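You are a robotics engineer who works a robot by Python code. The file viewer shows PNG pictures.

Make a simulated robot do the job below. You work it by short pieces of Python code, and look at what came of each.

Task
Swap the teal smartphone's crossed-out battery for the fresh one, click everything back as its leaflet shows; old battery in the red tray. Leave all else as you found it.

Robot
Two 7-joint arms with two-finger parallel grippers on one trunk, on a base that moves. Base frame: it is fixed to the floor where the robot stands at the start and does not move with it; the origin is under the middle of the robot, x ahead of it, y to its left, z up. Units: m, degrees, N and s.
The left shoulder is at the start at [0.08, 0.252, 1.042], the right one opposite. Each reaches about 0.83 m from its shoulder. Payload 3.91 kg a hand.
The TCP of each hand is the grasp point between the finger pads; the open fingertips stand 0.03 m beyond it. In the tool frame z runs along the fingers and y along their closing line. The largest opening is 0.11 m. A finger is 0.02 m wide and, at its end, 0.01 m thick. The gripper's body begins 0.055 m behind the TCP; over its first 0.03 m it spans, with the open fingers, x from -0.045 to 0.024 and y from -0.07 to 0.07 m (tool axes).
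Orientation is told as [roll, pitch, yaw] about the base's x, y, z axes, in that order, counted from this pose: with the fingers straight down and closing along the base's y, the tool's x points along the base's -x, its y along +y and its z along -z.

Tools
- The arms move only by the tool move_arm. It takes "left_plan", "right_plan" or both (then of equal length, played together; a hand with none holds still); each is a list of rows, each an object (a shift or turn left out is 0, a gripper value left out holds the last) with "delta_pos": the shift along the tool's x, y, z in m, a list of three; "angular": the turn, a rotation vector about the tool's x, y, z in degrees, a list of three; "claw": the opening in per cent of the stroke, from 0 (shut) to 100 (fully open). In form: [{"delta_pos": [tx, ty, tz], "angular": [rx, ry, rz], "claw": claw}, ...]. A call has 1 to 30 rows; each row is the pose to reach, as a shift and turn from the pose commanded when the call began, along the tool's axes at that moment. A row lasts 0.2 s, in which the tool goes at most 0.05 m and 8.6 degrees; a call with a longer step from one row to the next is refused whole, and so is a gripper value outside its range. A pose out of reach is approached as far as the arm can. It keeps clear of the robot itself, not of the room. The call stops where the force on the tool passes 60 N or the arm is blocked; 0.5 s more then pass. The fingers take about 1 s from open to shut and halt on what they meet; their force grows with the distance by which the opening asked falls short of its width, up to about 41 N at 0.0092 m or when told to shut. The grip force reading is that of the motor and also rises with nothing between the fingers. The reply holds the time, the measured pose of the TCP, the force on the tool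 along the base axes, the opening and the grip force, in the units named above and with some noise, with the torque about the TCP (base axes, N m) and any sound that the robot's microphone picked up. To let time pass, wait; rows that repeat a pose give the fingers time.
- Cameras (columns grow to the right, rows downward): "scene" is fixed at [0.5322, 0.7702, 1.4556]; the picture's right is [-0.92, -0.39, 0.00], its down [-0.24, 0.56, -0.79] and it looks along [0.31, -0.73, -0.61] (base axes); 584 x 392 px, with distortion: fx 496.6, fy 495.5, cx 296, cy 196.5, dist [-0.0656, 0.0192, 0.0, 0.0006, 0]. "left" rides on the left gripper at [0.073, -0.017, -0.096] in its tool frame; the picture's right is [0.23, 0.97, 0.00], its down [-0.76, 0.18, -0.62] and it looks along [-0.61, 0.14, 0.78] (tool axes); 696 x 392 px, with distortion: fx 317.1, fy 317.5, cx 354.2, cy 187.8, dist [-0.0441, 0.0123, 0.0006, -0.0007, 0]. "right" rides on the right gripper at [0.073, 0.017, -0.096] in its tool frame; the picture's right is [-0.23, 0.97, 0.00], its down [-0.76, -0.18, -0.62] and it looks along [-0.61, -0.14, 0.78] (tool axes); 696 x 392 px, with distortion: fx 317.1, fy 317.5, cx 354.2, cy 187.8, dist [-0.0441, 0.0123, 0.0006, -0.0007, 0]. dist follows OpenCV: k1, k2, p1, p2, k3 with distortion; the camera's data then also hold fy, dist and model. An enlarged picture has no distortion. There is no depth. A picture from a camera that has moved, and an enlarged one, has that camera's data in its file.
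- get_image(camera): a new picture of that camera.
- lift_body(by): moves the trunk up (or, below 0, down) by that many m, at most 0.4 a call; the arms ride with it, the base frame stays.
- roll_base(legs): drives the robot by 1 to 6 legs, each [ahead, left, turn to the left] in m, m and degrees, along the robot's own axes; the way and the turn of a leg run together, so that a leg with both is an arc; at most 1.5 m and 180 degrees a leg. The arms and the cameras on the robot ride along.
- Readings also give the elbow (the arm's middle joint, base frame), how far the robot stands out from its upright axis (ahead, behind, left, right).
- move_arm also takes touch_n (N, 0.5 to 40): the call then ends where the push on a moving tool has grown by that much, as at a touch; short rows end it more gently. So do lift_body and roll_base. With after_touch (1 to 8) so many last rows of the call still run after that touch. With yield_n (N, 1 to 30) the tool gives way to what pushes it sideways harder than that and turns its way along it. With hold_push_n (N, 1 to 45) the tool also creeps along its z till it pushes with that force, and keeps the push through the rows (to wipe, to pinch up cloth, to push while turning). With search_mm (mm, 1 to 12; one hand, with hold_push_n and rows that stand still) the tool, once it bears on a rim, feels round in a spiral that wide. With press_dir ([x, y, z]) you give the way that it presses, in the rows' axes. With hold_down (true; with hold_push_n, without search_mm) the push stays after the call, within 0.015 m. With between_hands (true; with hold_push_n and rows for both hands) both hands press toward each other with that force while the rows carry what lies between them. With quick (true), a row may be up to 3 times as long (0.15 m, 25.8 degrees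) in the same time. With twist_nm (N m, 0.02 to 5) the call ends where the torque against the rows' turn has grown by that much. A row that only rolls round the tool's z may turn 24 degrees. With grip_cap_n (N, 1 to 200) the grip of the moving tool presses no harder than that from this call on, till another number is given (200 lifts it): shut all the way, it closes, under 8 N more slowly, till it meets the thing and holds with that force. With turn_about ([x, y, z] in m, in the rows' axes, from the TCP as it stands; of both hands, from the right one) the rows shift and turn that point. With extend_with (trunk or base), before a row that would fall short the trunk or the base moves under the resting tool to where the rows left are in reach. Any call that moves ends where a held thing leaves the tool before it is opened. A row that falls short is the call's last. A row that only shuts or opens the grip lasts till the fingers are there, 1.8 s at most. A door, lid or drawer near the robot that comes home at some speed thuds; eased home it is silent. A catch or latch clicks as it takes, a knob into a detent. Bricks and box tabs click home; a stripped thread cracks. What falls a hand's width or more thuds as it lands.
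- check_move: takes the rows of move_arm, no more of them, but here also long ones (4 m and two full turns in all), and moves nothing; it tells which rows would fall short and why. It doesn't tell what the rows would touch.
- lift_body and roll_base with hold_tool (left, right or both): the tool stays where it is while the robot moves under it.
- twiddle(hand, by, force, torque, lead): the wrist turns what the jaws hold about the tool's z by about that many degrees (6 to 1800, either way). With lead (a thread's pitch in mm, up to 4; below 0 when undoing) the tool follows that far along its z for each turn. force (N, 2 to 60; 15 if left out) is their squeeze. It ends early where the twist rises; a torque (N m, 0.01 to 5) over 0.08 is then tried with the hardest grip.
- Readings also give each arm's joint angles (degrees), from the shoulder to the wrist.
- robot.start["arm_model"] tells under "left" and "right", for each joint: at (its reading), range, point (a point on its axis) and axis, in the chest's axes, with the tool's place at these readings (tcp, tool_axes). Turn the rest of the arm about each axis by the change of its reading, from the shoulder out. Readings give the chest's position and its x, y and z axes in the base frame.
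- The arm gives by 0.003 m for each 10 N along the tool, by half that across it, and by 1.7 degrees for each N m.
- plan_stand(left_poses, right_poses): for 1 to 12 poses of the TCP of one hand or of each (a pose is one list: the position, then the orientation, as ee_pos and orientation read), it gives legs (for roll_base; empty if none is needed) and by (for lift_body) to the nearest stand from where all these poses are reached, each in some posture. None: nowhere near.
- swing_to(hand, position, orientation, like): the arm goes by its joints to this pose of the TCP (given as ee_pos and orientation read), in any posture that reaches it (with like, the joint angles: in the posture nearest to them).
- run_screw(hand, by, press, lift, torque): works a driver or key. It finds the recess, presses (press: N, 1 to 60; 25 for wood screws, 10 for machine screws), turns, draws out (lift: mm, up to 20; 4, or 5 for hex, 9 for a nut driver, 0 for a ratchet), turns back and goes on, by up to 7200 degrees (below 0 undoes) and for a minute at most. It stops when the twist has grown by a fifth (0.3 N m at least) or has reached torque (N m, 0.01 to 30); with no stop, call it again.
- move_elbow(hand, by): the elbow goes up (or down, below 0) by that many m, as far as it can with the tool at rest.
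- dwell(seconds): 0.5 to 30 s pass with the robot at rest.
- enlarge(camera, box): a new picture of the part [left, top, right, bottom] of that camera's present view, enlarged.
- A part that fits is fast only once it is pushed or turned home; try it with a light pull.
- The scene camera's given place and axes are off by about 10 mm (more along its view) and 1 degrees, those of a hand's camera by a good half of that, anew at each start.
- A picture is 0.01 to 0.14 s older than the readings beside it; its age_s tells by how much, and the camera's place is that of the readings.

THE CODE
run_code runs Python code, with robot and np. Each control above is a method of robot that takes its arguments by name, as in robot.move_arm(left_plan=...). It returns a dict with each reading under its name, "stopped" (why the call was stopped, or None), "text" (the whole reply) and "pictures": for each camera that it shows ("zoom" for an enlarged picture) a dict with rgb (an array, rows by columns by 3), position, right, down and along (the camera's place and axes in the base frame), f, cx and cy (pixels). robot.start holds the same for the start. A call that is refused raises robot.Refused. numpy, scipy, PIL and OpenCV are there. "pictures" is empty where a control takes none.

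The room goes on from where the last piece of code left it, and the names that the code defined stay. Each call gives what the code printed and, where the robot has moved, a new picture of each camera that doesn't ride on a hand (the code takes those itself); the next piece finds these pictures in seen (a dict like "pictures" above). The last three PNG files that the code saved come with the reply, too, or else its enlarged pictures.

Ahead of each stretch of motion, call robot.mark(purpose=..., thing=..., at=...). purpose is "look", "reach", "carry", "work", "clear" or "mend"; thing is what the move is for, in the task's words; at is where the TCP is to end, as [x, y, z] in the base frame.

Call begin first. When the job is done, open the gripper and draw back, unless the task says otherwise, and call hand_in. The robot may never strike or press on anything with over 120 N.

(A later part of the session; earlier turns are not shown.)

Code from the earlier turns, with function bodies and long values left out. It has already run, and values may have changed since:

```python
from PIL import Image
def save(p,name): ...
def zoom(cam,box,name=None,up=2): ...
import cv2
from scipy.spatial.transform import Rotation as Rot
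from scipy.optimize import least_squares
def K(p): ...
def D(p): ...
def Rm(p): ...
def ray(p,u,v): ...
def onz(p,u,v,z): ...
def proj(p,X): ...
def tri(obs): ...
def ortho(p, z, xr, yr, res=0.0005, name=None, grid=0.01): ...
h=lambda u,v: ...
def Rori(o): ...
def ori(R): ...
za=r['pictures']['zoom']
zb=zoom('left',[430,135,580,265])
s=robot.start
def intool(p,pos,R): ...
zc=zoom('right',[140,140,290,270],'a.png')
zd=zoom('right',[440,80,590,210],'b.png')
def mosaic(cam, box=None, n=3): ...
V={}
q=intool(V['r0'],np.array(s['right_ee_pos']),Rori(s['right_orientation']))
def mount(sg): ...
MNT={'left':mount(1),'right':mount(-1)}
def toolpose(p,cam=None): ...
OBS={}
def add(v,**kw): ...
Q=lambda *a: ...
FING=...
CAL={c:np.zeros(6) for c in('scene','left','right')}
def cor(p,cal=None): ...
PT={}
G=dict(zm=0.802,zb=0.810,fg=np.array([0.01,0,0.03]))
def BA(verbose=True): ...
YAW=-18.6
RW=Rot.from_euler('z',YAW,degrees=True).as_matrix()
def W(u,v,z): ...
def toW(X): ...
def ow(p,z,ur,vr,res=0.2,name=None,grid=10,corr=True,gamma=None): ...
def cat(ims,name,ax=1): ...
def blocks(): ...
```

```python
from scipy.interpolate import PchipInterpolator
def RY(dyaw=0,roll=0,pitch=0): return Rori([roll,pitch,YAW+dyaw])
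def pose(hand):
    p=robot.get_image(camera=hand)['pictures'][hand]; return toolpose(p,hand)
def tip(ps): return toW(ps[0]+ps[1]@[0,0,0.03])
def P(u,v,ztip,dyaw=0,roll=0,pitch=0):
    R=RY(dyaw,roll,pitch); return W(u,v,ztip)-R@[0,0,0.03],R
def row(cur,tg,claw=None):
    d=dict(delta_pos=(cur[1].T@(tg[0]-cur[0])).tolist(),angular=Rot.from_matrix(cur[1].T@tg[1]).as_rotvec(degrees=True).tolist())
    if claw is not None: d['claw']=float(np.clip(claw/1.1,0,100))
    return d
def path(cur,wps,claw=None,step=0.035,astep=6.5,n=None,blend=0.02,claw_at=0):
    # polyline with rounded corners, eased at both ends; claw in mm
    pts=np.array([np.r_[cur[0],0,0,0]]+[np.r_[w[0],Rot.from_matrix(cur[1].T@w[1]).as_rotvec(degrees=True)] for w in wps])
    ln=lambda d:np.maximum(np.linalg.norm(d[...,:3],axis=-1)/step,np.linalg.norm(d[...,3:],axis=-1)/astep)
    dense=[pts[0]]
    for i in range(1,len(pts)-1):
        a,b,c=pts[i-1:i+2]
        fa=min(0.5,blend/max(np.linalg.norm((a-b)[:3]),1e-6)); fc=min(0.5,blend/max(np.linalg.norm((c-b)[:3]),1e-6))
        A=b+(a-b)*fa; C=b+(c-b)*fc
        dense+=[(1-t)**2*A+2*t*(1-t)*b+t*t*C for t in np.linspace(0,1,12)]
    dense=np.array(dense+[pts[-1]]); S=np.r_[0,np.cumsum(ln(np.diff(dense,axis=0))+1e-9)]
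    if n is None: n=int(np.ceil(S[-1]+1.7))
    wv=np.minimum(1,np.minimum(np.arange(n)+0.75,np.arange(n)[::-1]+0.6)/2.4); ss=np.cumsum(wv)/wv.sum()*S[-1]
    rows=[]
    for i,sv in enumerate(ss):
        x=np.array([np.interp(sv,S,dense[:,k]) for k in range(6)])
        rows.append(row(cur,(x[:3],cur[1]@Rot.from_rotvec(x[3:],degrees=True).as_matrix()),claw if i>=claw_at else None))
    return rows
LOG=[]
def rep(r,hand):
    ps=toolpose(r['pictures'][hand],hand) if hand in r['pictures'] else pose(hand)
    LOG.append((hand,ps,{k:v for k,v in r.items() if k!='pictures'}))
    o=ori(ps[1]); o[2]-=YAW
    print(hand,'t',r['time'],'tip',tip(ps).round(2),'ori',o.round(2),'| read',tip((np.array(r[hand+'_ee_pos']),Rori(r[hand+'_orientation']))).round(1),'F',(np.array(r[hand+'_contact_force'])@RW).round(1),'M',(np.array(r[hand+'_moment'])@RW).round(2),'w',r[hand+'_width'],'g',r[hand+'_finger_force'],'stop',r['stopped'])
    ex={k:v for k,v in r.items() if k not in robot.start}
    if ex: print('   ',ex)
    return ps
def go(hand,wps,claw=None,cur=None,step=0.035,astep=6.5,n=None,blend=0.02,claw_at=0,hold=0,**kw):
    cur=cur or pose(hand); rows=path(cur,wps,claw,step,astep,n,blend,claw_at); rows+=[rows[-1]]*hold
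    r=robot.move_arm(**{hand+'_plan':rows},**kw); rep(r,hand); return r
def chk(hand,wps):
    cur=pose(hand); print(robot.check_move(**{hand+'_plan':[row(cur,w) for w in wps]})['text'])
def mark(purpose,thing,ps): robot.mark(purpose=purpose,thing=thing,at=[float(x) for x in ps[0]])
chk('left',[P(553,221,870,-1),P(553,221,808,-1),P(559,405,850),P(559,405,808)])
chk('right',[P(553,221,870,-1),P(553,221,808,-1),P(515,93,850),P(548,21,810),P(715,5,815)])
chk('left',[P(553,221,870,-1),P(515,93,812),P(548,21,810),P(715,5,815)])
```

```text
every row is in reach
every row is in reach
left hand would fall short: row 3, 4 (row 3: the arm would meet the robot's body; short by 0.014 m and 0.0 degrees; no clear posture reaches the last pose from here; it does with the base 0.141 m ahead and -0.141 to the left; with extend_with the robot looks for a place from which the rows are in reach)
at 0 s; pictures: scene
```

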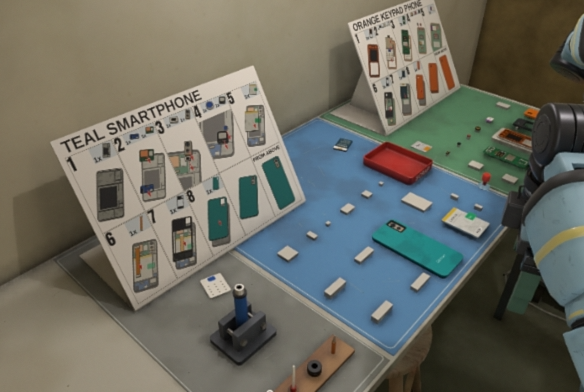

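```python
tg=P(553,220.7,865,-1)
mark('reach',"teal smartphone's back cover",P(553,220.7,807,-1))
r=go('left',[P(553,220.7,890,-1),tg],claw=90)
print(r['text'])
V['l1']=mosaic('left',[0,0,696,300],3)
im=V['l1']['rgb']; print(im.shape)
Image.fromarray(im[:,:2000]).save('a.png')
a=toolpose(V['l1']); print(tip(a),ori(a[1]))
```

```text
left t 2.5 tip [555.98 218.39 866.04] ori [-0.05 -0.04 -1.19] | read [554.7 217.9 865.9] F [-0.3  0.4 -0.3] M [-0.    0.01 -0.01] w 0.0901 g 0.0 stop None
    {"left joints allow a turn about the tool's z of": [30.0, -310.0]}
time: 2.5
left_ee_pos: [0.5952, 0.0297, 0.8959]
left_orientation: [-0.1, -0.1, -19.9]
left_contact_force: [-0.1, 0.5, -0.3]
left_moment: [0.0, 0.01, -0.01]
left_width: 0.0901
left_finger_force: 0.0
left_joint angles: [126.0, 9.8, -85.4, 69.1, -89.5, 95.4, -140.4]
left_elbow: [0.4127, 0.2795, 1.0548]
right_ee_pos: [0.3337, -0.1502, 1.0222]
right_orientation: [0.0, 0.0, 0.0]
right_contact_force: [0.5, 0.2, 0.6]
right_moment: [0.02, 0.03, 0.04]
right_width: 0.1098
right_finger_force: 0.0
right_joint angles: [125.8, 34.6, -55.0, 130.7, -63.1, 115.3, -77.2]
right_elbow: [0.3659, -0.4239, 1.0661]
left joints allow a turn about the tool's z of: [30.0, -310.0]
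trunk travel left (down, up): [-0.303, 0.211]
robot x, y, heading: [-0.0034, -0.0008, 0.1]
stands out: [0.645, 0.315, 0.348, 0.497]
chest position: [0.0632, 0.0003, 1.0503]
chest axes: [[0.8333, 0.0, -0.5527], [0.0, 1.0, 0.0001], [0.5527, 0.0, 0.8333]]
(1050, 2238, 3)
[555.9821 218.3899 866.042 ] [ -0.0463  -0.0437 -19.7934]
at 2 s; pictures: scene, a.png
```

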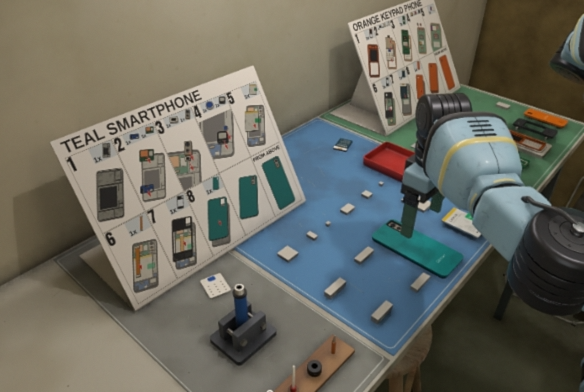

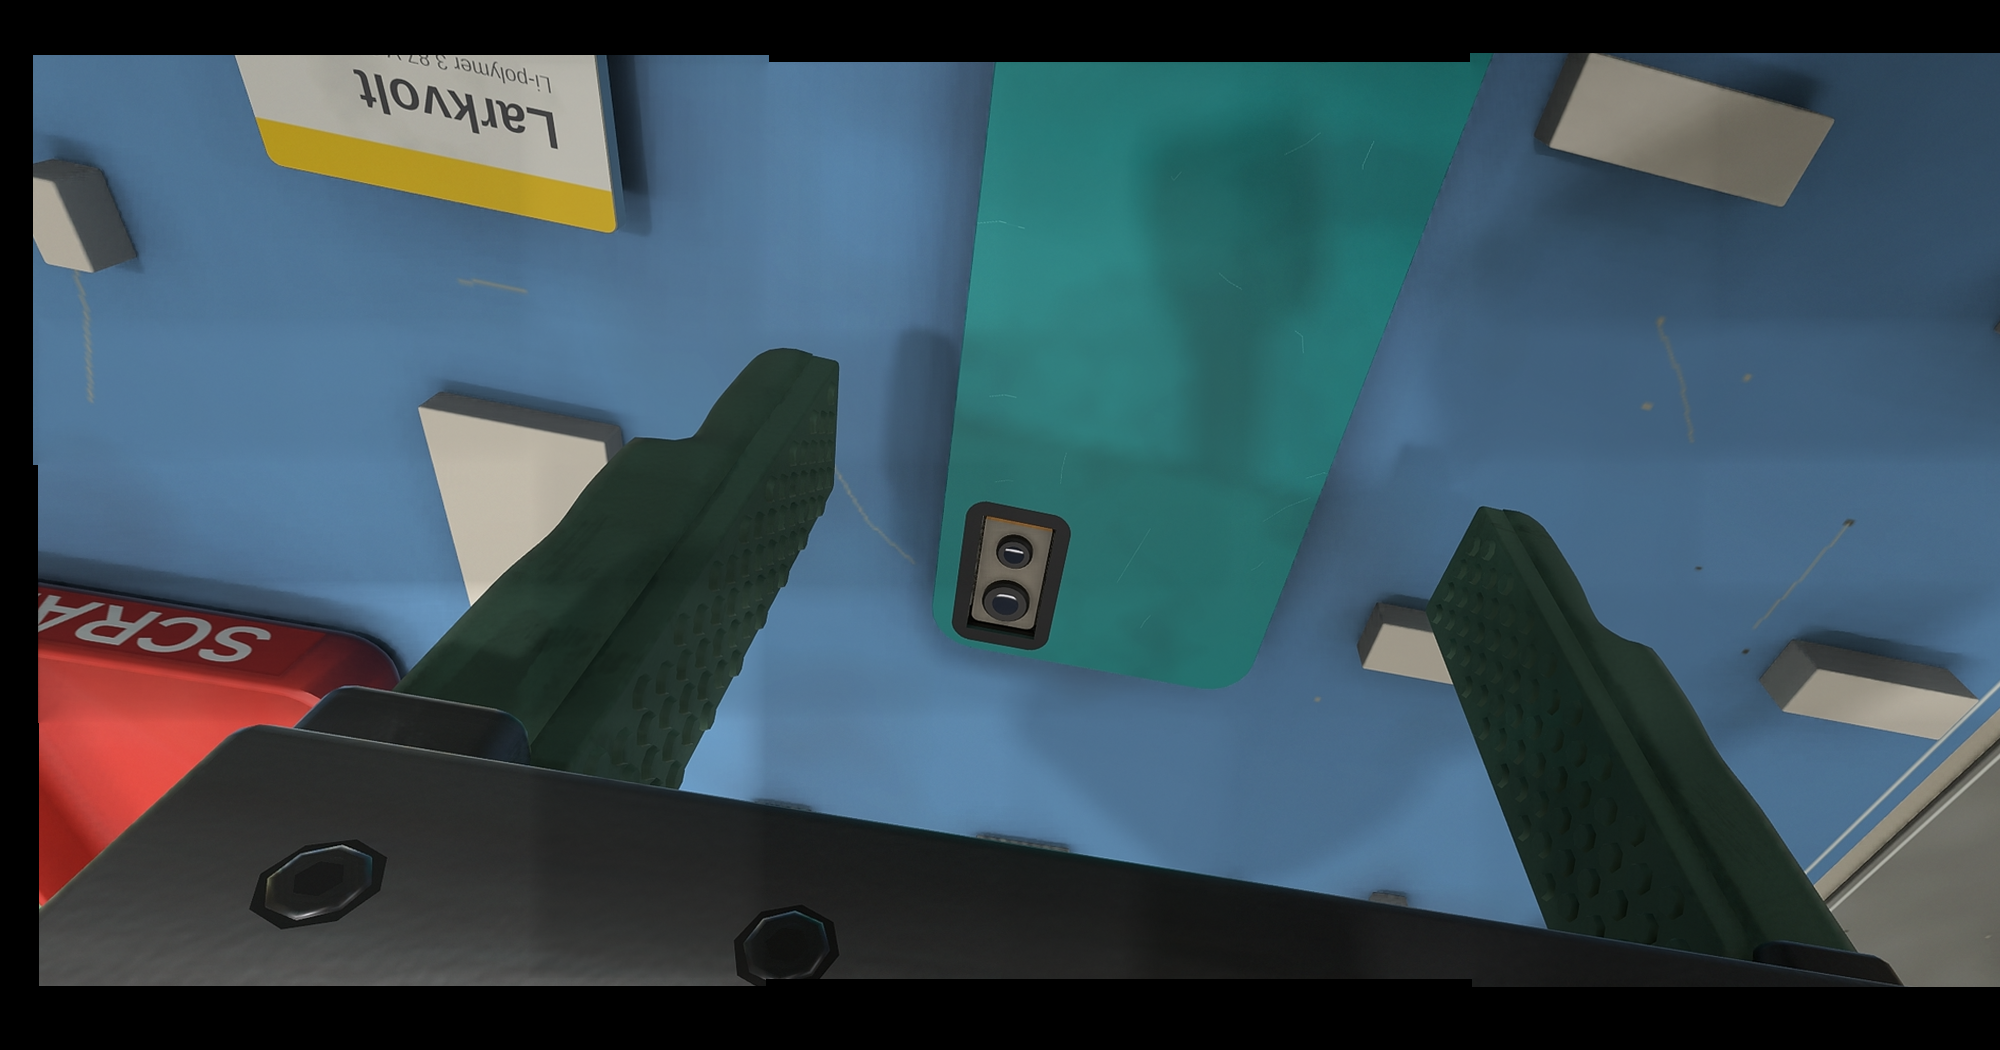

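```python
add('l1',A1=dict(FR=(1549,147),FL=(1785,207),NL=(1834,120)),Big=dict(NR=(418,407)),F2=dict(FL=(91,272),NL=(50,181)),A2=dict(NR=(1381,622),FR=(1362,668)),B2=dict(NR=(1815,675),FR=(1782,712)),
 d3=(1661,321),d4=(1647,406),d5=(1747,377),d6=(1698,568),d7=(1849,522),d8=(1317,699),d10=(1745,651))
add('l0',d10=(1184,1038))
z=V['l1']; FING+=[(z,1,-1,0.0901,(839,362)),(z,-1,-1,0.0901,(834,486)),(z,1,1,0.0901,(1481,505)),(z,-1,1,0.0901,(1426,610))]
BA(); blocks()
a=pose('left'); print(tip(a),ori(a[1]))
V['s1']=mosaic('scene',[365,160,470,285],6)
V['r1']=mosaic('right',[440,200,620,300],4)
cat([ow(V[k],G['zm']*1000+10.6,(450,650),(160,290),0.22) for k in('s1','l1','r0')],'a.png')
save(V['s1'],'b.png'); save(V['r1'],'c.png')
```

```text
{'scene': array([-0.0061,  0.0111,  0.0029,  0.0212,  0.0043, -0.0083]), 'left': array([-0.0012,  0.0021,  0.0053,  0.0063, -0.0103, -0.0112]), 'right': array([ 0.002 , -0.0047,  0.011 , -0.0054, -0.0085,  0.0033])} {'zm': np.float64(0.8036161437458669), 'zb': np.float64(0.8131348150071112), 'fg': array([0.0099, 0.0016, 0.0298])}
sd [0.0014 0.0018 0.0016 0.0014 0.0013 0.001  0.0001 0.0004 0.0012 0.001  0.0007 0.0006 0.0001 0.0003 0.0011 0.0008 0.0006 0.0007 0.0013 0.0013 0.0001
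 0.0004 0.0005]
l0 27 rms 1.1299210417041994 max 4.365893838924649
l1 17 rms 1.4130126936597205 max 4.511771692707953
r0 29 rms 1.4304383686813882 max 6.2459771603564604
s0 49 rms 1.4994123679116145 max 7.122251655298214
fing 12 rms 0.8006847953515378 max 1.5626616914408942
A1 [499.8 296.3 813.1] u 492.9 506.8 v 274.6 317.9
A2 [613.8 305.7 813.1] u 606.9 620.8 v 283.7 327.7
B1 [513.  399.3 813.1] u 506.1 519.9 v 377.2 421.4
B2 [604.  409.1 813.1] u 597.4 610.7 v 388.1 430.1
Big [625.9  93.  813.1] u 597.9 654.0 v 75.3 110.7
F1 [518.5  20.8 813.1] u 510.7 526.2 v 16.9 24.8
F2 [574.7  20.1 813.1] u 566.7 582.6 v 16.5 23.7
[555.9821 218.3899 866.042 ] [ -0.0463  -0.0437 -19.7934]
at 2 s; pictures: a.png, b.png, c.png
```

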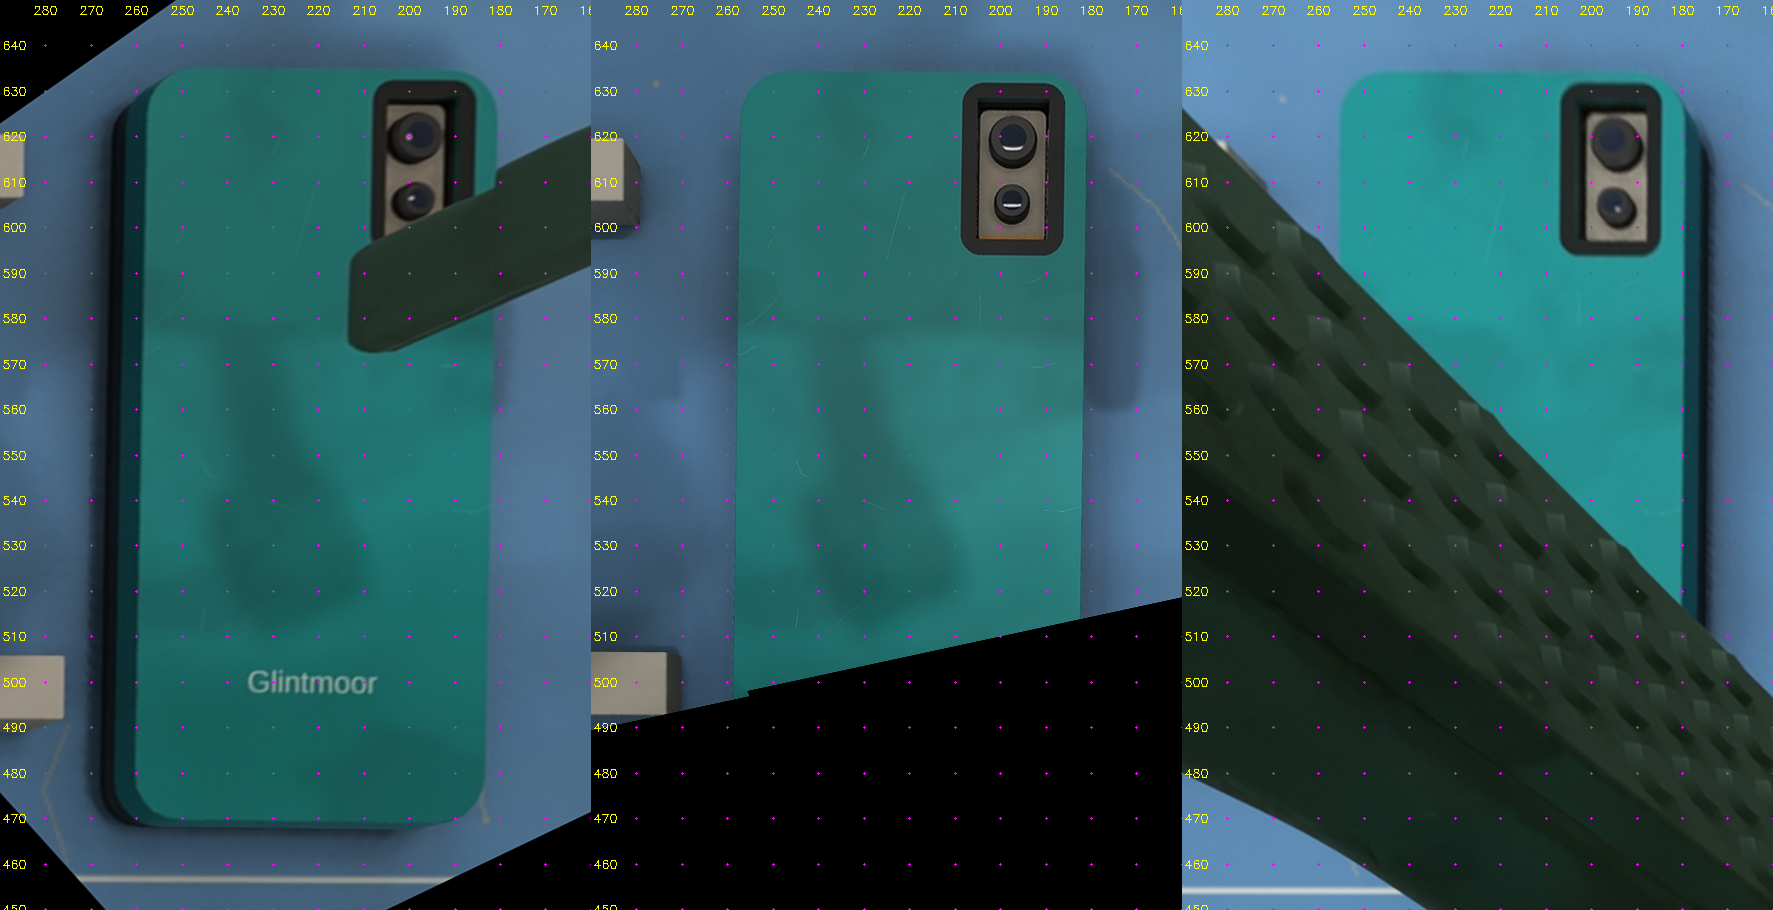

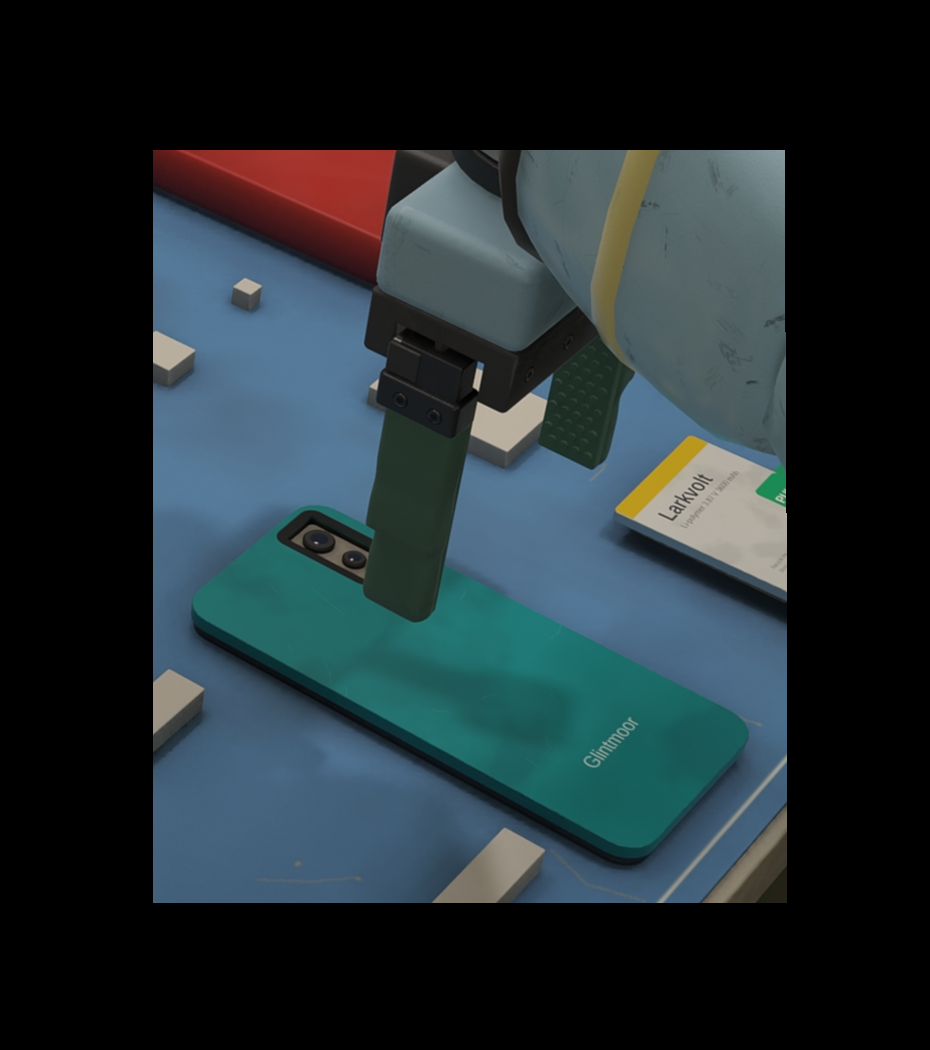

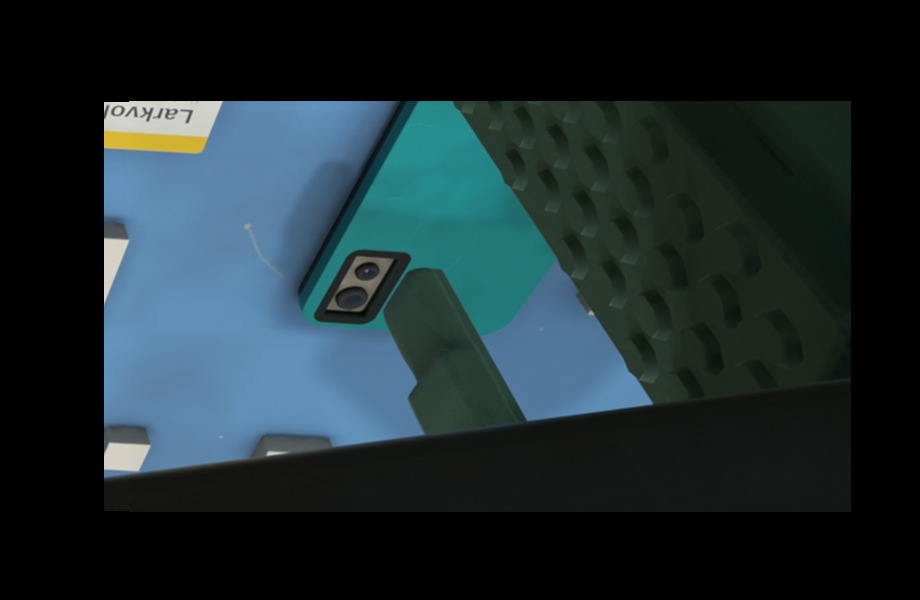

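```python
VE={}   # per-pose errors, keyed by the camera's reported place
def key(p): return (p['cam'],)+tuple(np.round(p['position'],4))
for c in CAL: CAL[c]=np.r_[CAL[c][:6],0]
def tpose(p,ve=None):
    t,R=toolpose(p); e=(VE if ve is None else ve).get(key(p))
    if e is None: return t,R
    return t+e[:3],Rot.from_rotvec(e[3:]).as_matrix()@R
def cor(p,cal=None,ve=None):
    c=(cal or CAL)[p['cam']]; q=dict(p)
    if p['cam']=='scene': pos,R=np.array(p['position']),Rm(p)
    else:
        t,T=tpose(p,ve); m,M=MNT[p['cam']]; pos,R=t+T@m,T@M
    q['position']=pos+R@c[:3]; R2=R@Rot.from_rotvec(c[3:6]).as_matrix()
    q['right'],q['down'],q['along']=R2.T; q['f']=p['f']*(1+c[6])
    if 'fy' in q: q['fy']=p['fy']*(1+c[6])
    return q
XF=[(V['s1'],V['l1'],-1,-1,0.0901,(541,446)),(V['s1'],V['l1'],1,-1,0.0901,(592,469))]
def BA(verbose=True,sp=0.0005,sa=0.002,sf=0.004):
    names=sorted({n for v,n in OBS}); idx={n:i for i,n in enumerate(names)}
    for n in names:
        if n not in PT:
            v=[v for v,m in OBS if m==n][0]; PT[n]=onz(cor(V[v]),*OBS[(v,n)],0.806)
    views=sorted({v for v,n in OBS}); per={v:[n for w,n in OBS if w==v] for v in views}
    keys=sorted({key(V[v]) for v in views if V[v]['cam']!='scene'}); o1=26+6*len(keys)
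    cams=list(CAL)
    def un(x):
        cal={c:x[7*i:7*i+7] for i,c in enumerate(cams)}
        ve={k:x[26+6*i:32+6*i] for i,k in enumerate(keys)}
        P=x[o1:].reshape(-1,2); z=np.array([x[21] if n[0]=='d' else x[22] for n in names])
        return cal,np.c_[P,z],x[23:26],ve
    def res(x,det=False):
        cal,P,fg,ve=un(x); out=[];dd={}
        for v in views:
            e=proj(cor(V[v],cal,ve),P[[idx[n] for n in per[v]]])-np.array([OBS[(v,n)] for n in per[v]])
            dd[v]=e; out.append(e.ravel()/V[v].get('sig',1.0))
        fe=[]
        for z,hz,sx,sy,w,uv in [(f[0],)+f for f in FING]+XF:
            t,R=tpose(hz,ve); fe.append(proj(cor(z,cal,ve),t+R@np.array([sx*fg[0],sy*(w/2+fg[1]),fg[2]]))[0]-uv)
        dd['fing']=np.array(fe); out.append(np.ravel(fe)/1.0)
        for c in cams:
            k=1 if c=='scene' else 0.55
            out+= [cal[c][:3]/(np.array([0.007,0.007,0.012])*k),cal[c][3:6]/(0.012*k),cal[c][6:]/sf]
        for k in keys: out+=[ve[k][:3]/sp,ve[k][3:]/sa]
        out.append((fg-[0.01,0.0003,0.03])/[0.0004,0.0005,0.0005])
        return dd if det else np.concatenate(out)
    x0=np.r_[np.concatenate([CAL[c] for c in cams]),G['zm'],G['zb'],G['fg'],np.concatenate([VE.get(k,np.zeros(6)) for k in keys]),np.array([PT[n][:2] for n in names]).ravel()]
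    o=least_squares(res,x0,x_scale=0.001,loss='soft_l1',f_scale=1.5)
    cal,P,fg,ve=un(o.x); CAL.update(cal); VE.update(ve); G.update(zm=o.x[21],zb=o.x[22],fg=fg)
    for n in names: PT[n]=P[idx[n]]
    sd=np.sqrt(np.diag(np.linalg.inv(o.jac.T@o.jac)))
    if verbose:
        print(CAL,G); print('sd',sd[:26]); 
        for k in keys: print(k[0],toW(ve[k][:3]).round(2),np.degrees(ve[k][3:]).round(2))
        for v,e in res(o.x,True).items(): print(v,len(e),'rms %.2f'%np.sqrt((e**2).mean()),[(per[v][i] if v in per else i,e[i].round(1)) for i in np.where(np.abs(e).max(1)>2.5)[0]])
BA(); blocks()
cat([ow(V[k],G['zm']*1000+10.6,(450,650),(160,290),0.22) for k in('s1','l1','r0')],'a.png')
```

```text
{'scene': array([-0.0082,  0.013 ,  0.0035,  0.021 ,  0.0037, -0.0089,  0.0007]), 'left': array([-0.0008,  0.0014,  0.0078,  0.0054, -0.0122, -0.0123,  0.0106]), 'right': array([ 0.002 , -0.0052,  0.015 , -0.0059, -0.0085,  0.0038, -0.0031])} {'zm': np.float64(0.800075225177536), 'zb': np.float64(0.8095023722183935), 'fg': array([0.0096, 0.0002, 0.0299])}
sd [0.0019 0.002  0.0039 0.0017 0.0021 0.0014 0.0037 0.0004 0.0005 0.0011 0.0026 0.0024 0.0011 0.0048 0.0005 0.0005 0.0009 0.0027 0.0029 0.0013 0.0035
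 0.0009 0.0009 0.0001 0.0002 0.0005]
left [ 0.09 -0.27  0.08] [-0.09 -0.02 -0.09]
left [0.17 0.55 0.24] [0.02 0.02 0.04]
right [-0.29 -0.27 -0.29] [-0.1  -0.03  0.03]
l0 27 rms 1.11 [('A1_FL', array([-0.2,  2.6])), ('A2_NR', array([-2.9,  0.1])), ('A2_NL', array([-0. ,  5.1]))]
l1 17 rms 1.40 [('B2_NR', array([-2.3, -3.9])), ('B2_FR', array([-4.9, -0.7]))]
r0 29 rms 1.50 [('Big_NR', array([8.2, 2.3])), ('Big_NL', array([3.8, 1.7]))]
s0 49 rms 1.31 [('A1_NL', array([ 2.8, -1.3])), ('B1_NR', array([-1. ,  2.8])), ('B2_FR', array([-4.7,  2.7])), ('B2_NR', array([-6. ,  2.6]))]
fing 14 rms 0.86 []
A1 [502.1 297.  809.5] u 495.2 509.0 v 275.3 318.7
A2 [616.3 306.4 809.5] u 609.4 623.2 v 284.4 328.3
B1 [515.2 399.8 809.5] u 508.3 522.1 v 377.8 421.8
B2 [606.4 409.7 809.5] u 599.7 613.1 v 388.5 430.9
Big [628.8  93.5 809.5] u 600.6 656.9 v 75.8 111.2
F1 [520.9  20.8 809.5] u 513.1 528.7 v 16.8 24.7
F2 [577.4  20.2 809.5] u 569.4 585.4 v 16.4 24.1
at 2 s; pictures: a.png
```

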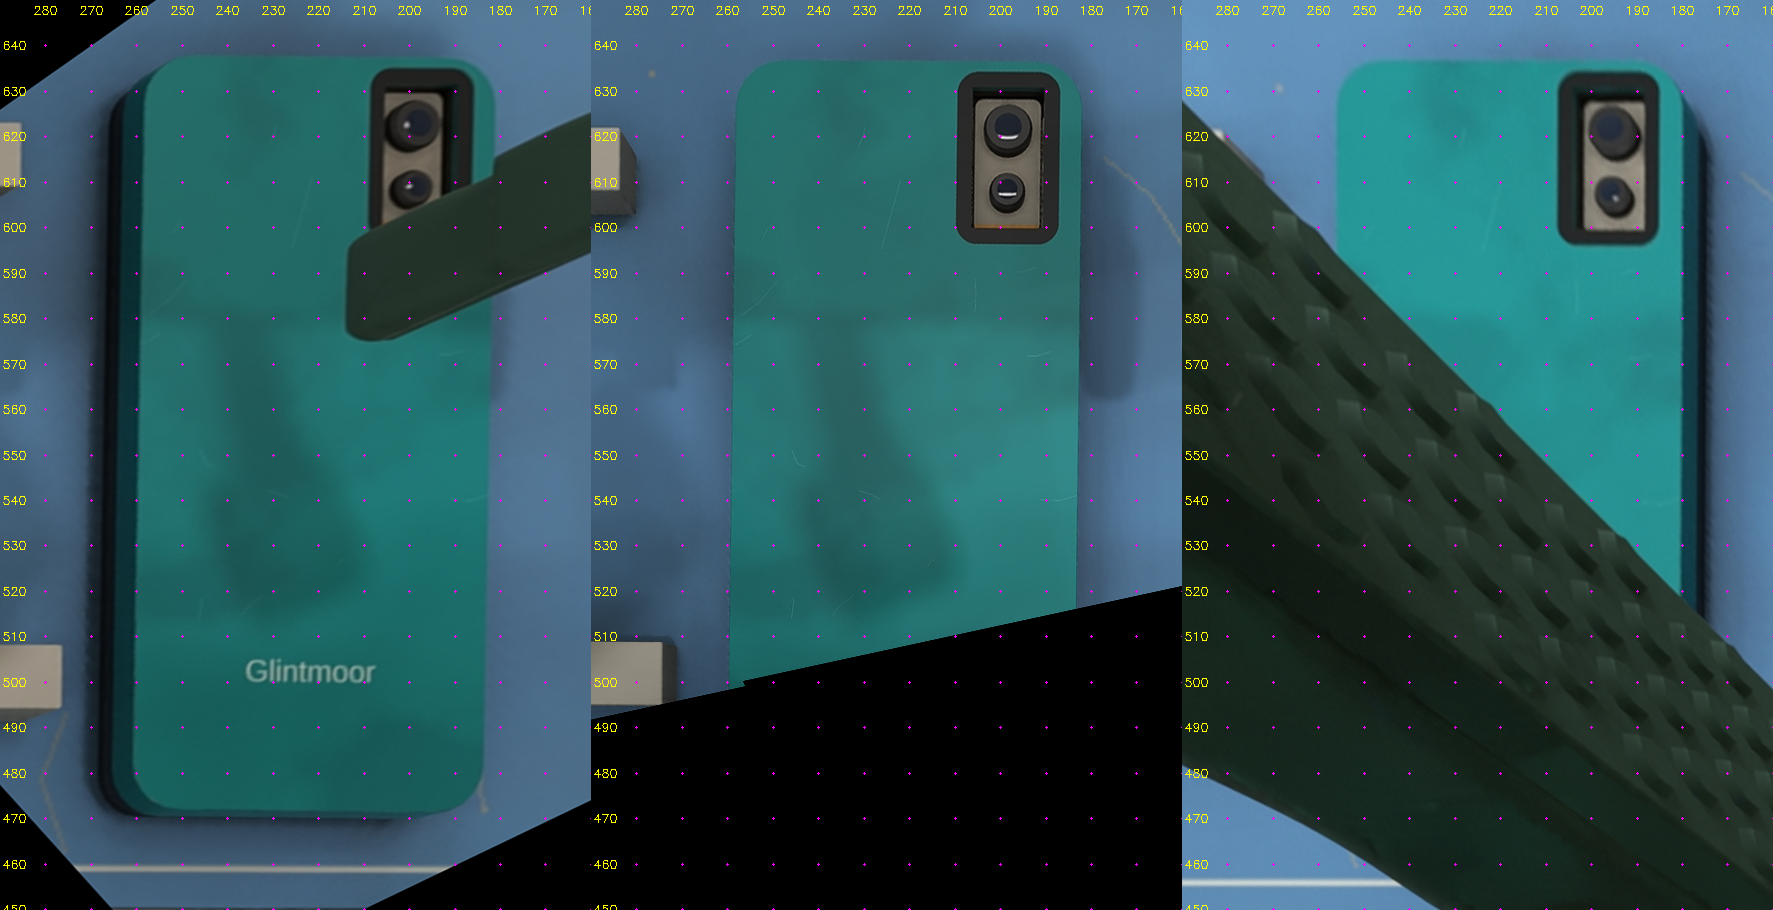

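```python
GZ={}
grp=lambda n:'d' if n[0]=='d' else n.split('_')[0]
def BA(verbose=True,sp=0.0004,sa=0.0015,sf=0.004):
    names=sorted({n for v,n in OBS}); idx={n:i for i,n in enumerate(names)}
    for n in names:
        GZ.setdefault(grp(n),0.801 if n[0]=='d' else 0.81)
        if n not in PT:
            v=[v for v,m in OBS if m==n][0]; PT[n]=onz(cor(V[v]),*OBS[(v,n)],GZ[grp(n)])
    gs=sorted({grp(n) for n in names}); gi=np.array([gs.index(grp(n)) for n in names])
    views=sorted({v for v,n in OBS}); per={v:[n for w,n in OBS if w==v] for v in views}
    keys=sorted({key(V[v]) for v in views if V[v]['cam']!='scene'}); o0=24+len(gs); o1=o0+6*len(keys)
    cams=list(CAL)
    def un(x):
        cal={c:x[7*i:7*i+7] for i,c in enumerate(cams)}
        ve={k:x[o0+6*i:o0+6+6*i] for i,k in enumerate(keys)}
        return cal,np.c_[x[o1:].reshape(-1,2),x[24+gi]],x[21:24],ve
    def res(x,det=False):
        cal,P,fg,ve=un(x); out=[];dd={}
        for v in views:
            e=proj(cor(V[v],cal,ve),P[[idx[n] for n in per[v]]])-np.array([OBS[(v,n)] for n in per[v]])
            dd[v]=e; out.append(e.ravel()/V[v].get('sig',1.0))
        fe=[];ch={}
        for z,hz,sx,sy,w,uv in [(f[0],)+f for f in FING]+XF:
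            if (id(z),id(hz)) not in ch: ch[id(z),id(hz)]=(tpose(hz,ve),cor(z,cal,ve))
            (t,R),cz=ch[id(z),id(hz)]; fe.append(proj(cz,t+R@np.array([sx*fg[0],sy*(w/2+fg[1]),fg[2]]))[0]-uv)
        dd['fing']=np.array(fe); out.append(np.ravel(fe)/1.0)
        for c in cams:
            k=1 if c=='scene' else 0.55
            out+= [cal[c][:3]/(np.array([0.007,0.007,0.014])*k),cal[c][3:6]/(0.012*k),cal[c][6:]/sf]
        for k in keys: out+=[ve[k][:3]/sp,ve[k][3:]/sa]
        out.append((fg-[0.01,0.0003,0.03])/[0.0004,0.0005,0.0005])
        return dd if det else np.concatenate(out)
    x0=np.r_[np.concatenate([CAL[c] for c in cams]),G['fg'],[GZ[g] for g in gs],np.concatenate([VE.get(k,np.zeros(6)) for k in keys]),np.array([PT[n][:2] for n in names]).ravel()]
    o=least_squares(res,x0,x_scale=0.001,loss='soft_l1',f_scale=1.5,max_nfev=40)
    cal,P,fg,ve=un(o.x); CAL.update(cal); VE.update(ve); GZ.update(zip(gs,o.x[24:o0])); G.update(zm=GZ['d'],fg=fg)
    for n in names: PT[n]=P[idx[n]]
    sd=np.sqrt(np.diag(np.linalg.pinv(o.jac.T@o.jac)))
    if verbose:
        print(CAL,fg); print({g:round(float(GZ[g])*1000,1) for g in gs}); print('sd',sd[:o0]); 
        for k in keys: print(k[0],toW(ve[k][:3]).round(2),np.degrees(ve[k][3:]).round(2))
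        for v,e in res(o.x,True).items(): print(v,len(e),'rms %.2f'%np.sqrt((e**2).mean()),[(per[v][i] if v in per else i,e[i].round(1)) for i in np.where(np.abs(e).max(1)>2)[0]])
BA(); blocks()
cat([ow(V[k],G['zm']*1000+11.5,(450,650),(160,290),0.22) for k in('s1','l1','r0')],'a.png')
```

```text
{'scene': array([-0.0079,  0.0033, -0.0016,  0.01  ,  0.0016, -0.0108, -0.0007]), 'left': array([-0.0025,  0.0011,  0.0087,  0.0035, -0.0021, -0.0098, -0.0019]), 'right': array([ 0.0012, -0.0045,  0.0139, -0.0012, -0.0037,  0.0048, -0.0008])} [0.0096 0.0005 0.0299]
{'A1': 808.8, 'A2': 808.5, 'B1': 811.4, 'B2': 812.1, 'Big': 807.6, 'F1': 809.7, 'F2': 809.6, 'G1': 807.5, 'S': 807.9, 'T': 807.9, 'd': 800.3}
sd [0.0023 0.0021 0.0039 0.0021 0.0024 0.0016 0.0038 0.0003 0.0005 0.0009 0.0024 0.002  0.001  0.0032 0.0004 0.0004 0.0008 0.0023 0.0023 0.0011 0.0031
 0.0001 0.0002 0.0005 0.0009 0.0009 0.0009 0.0009 0.0009 0.0009 0.0009 0.0011 0.0009 0.0009 0.0009]
left [ 0.03 -0.42  0.23] [-0.02 -0.01 -0.04]
left [ 0.02  0.44 -0.29] [0.03 0.   0.02]
right [-0.05 -0.04  0.05] [-0.   -0.01 -0.03]
l0 27 rms 0.77 [('A2_NR', array([-2.7, -0.5])), ('A2_NL', array([-0.4,  2.8]))]
l1 17 rms 0.83 [('B2_NR', array([ 0.9, -3.6]))]
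r0 29 rms 0.52 []
s0 49 rms 0.65 []
fing 14 rms 0.75 []
A1 [501.3 297.6 808.8] u 494.4 508.2 v 275.4 319.8
A2 [616.5 307.6 808.5] u 609.5 623.5 v 285.7 329.6
B1 [513.7 401.4 811.4] u 506.8 520.6 v 379.2 423.6
B2 [604.6 412.  812.1] u 597.9 611.2 v 389.7 434.3
Big [629.   94.3 807.6] u 600.8 657.1 v 76.4 112.3
F1 [519.8  22.1 809.7] u 512.1 527.6 v 18.2 26.1
F2 [576.3  21.9 809.6] u 568.4 584.3 v 17.9 25.8
at 2 s; pictures: a.png
```

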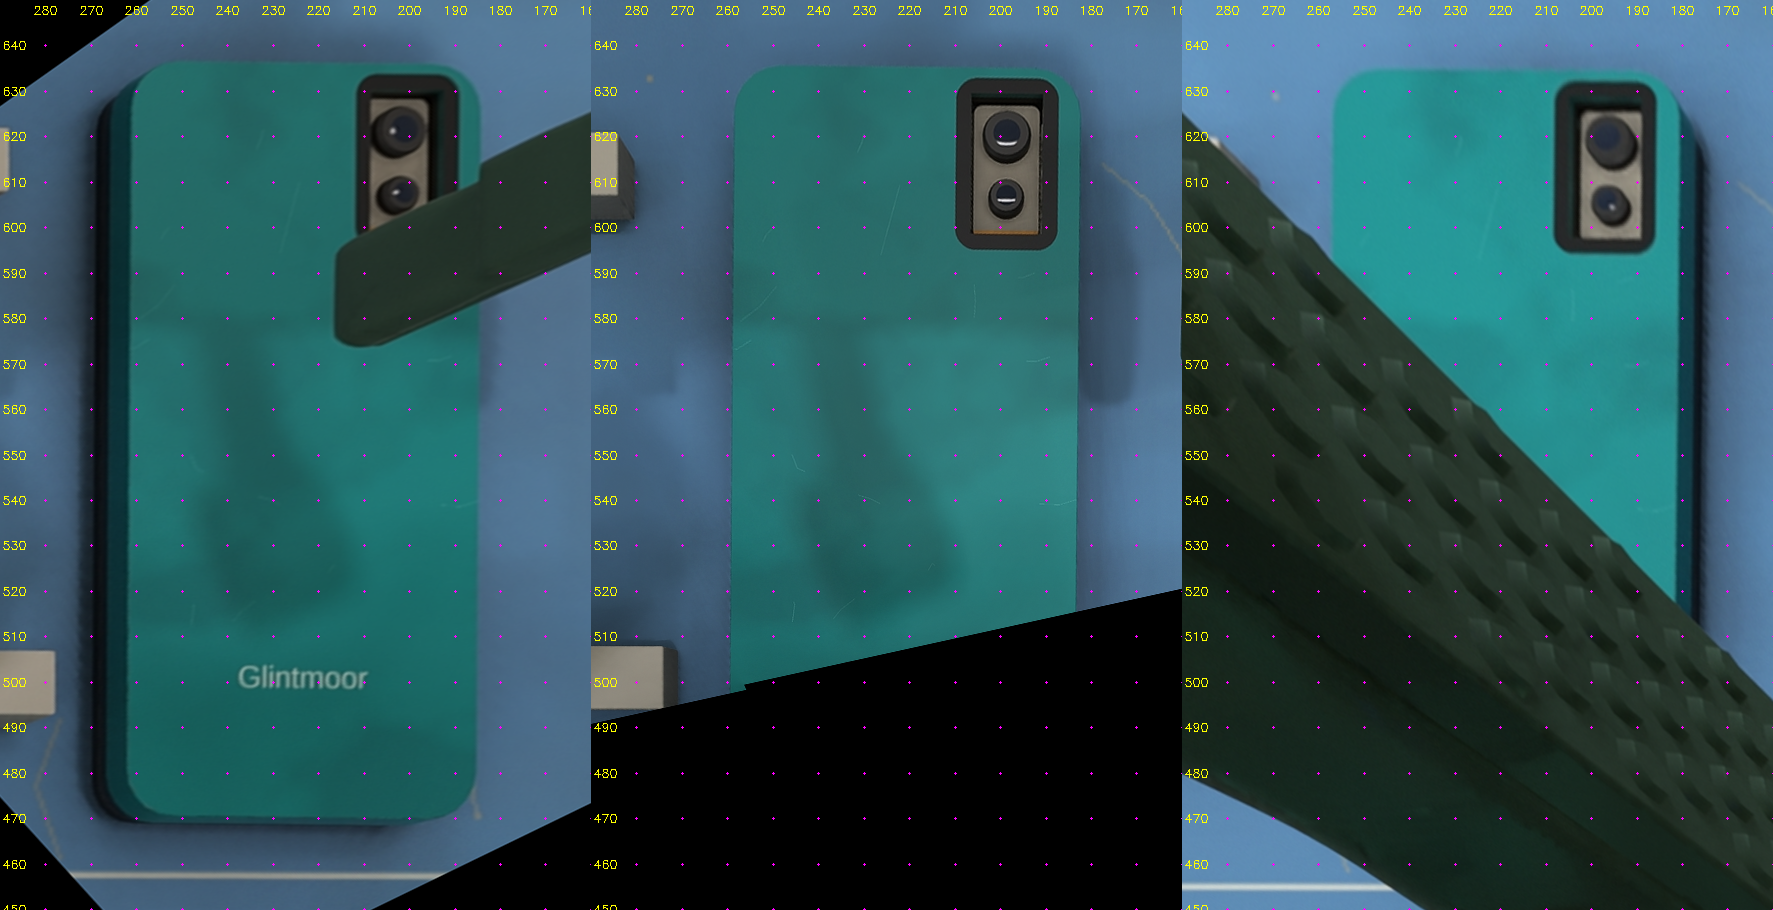

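```python
r=go('left',[P(553.5,220.6,806.6,-0.5)],step=0.025)
V['l2']=mosaic('left',[100,0,600,300],3)
V['s2']=mosaic('scene',[365,205,470,285],6)
save(V['l2'],'a.png'); 
zs=zoom('scene',[385,225,450,275],'b.png'); zs['cam']='scene'
zr=zoom('right',[470,180,570,260],'c.png'); zr['cam']='right'
```

```text
left t 3.9 tip [551.79 220.72 804.64] ori [ 0.06 -0.02 -0.11] | read [550.3 221.3 803.6] F [ 0.1 -0.2 -0.7] M [-0.02 -0.02  0.01] w 0.0901 g 0.1 stop None
    {"left joints allow a turn about the tool's z of": [30.0, -310.0]}
at 4 s; pictures: scene, a.png, b.png, c.png
```

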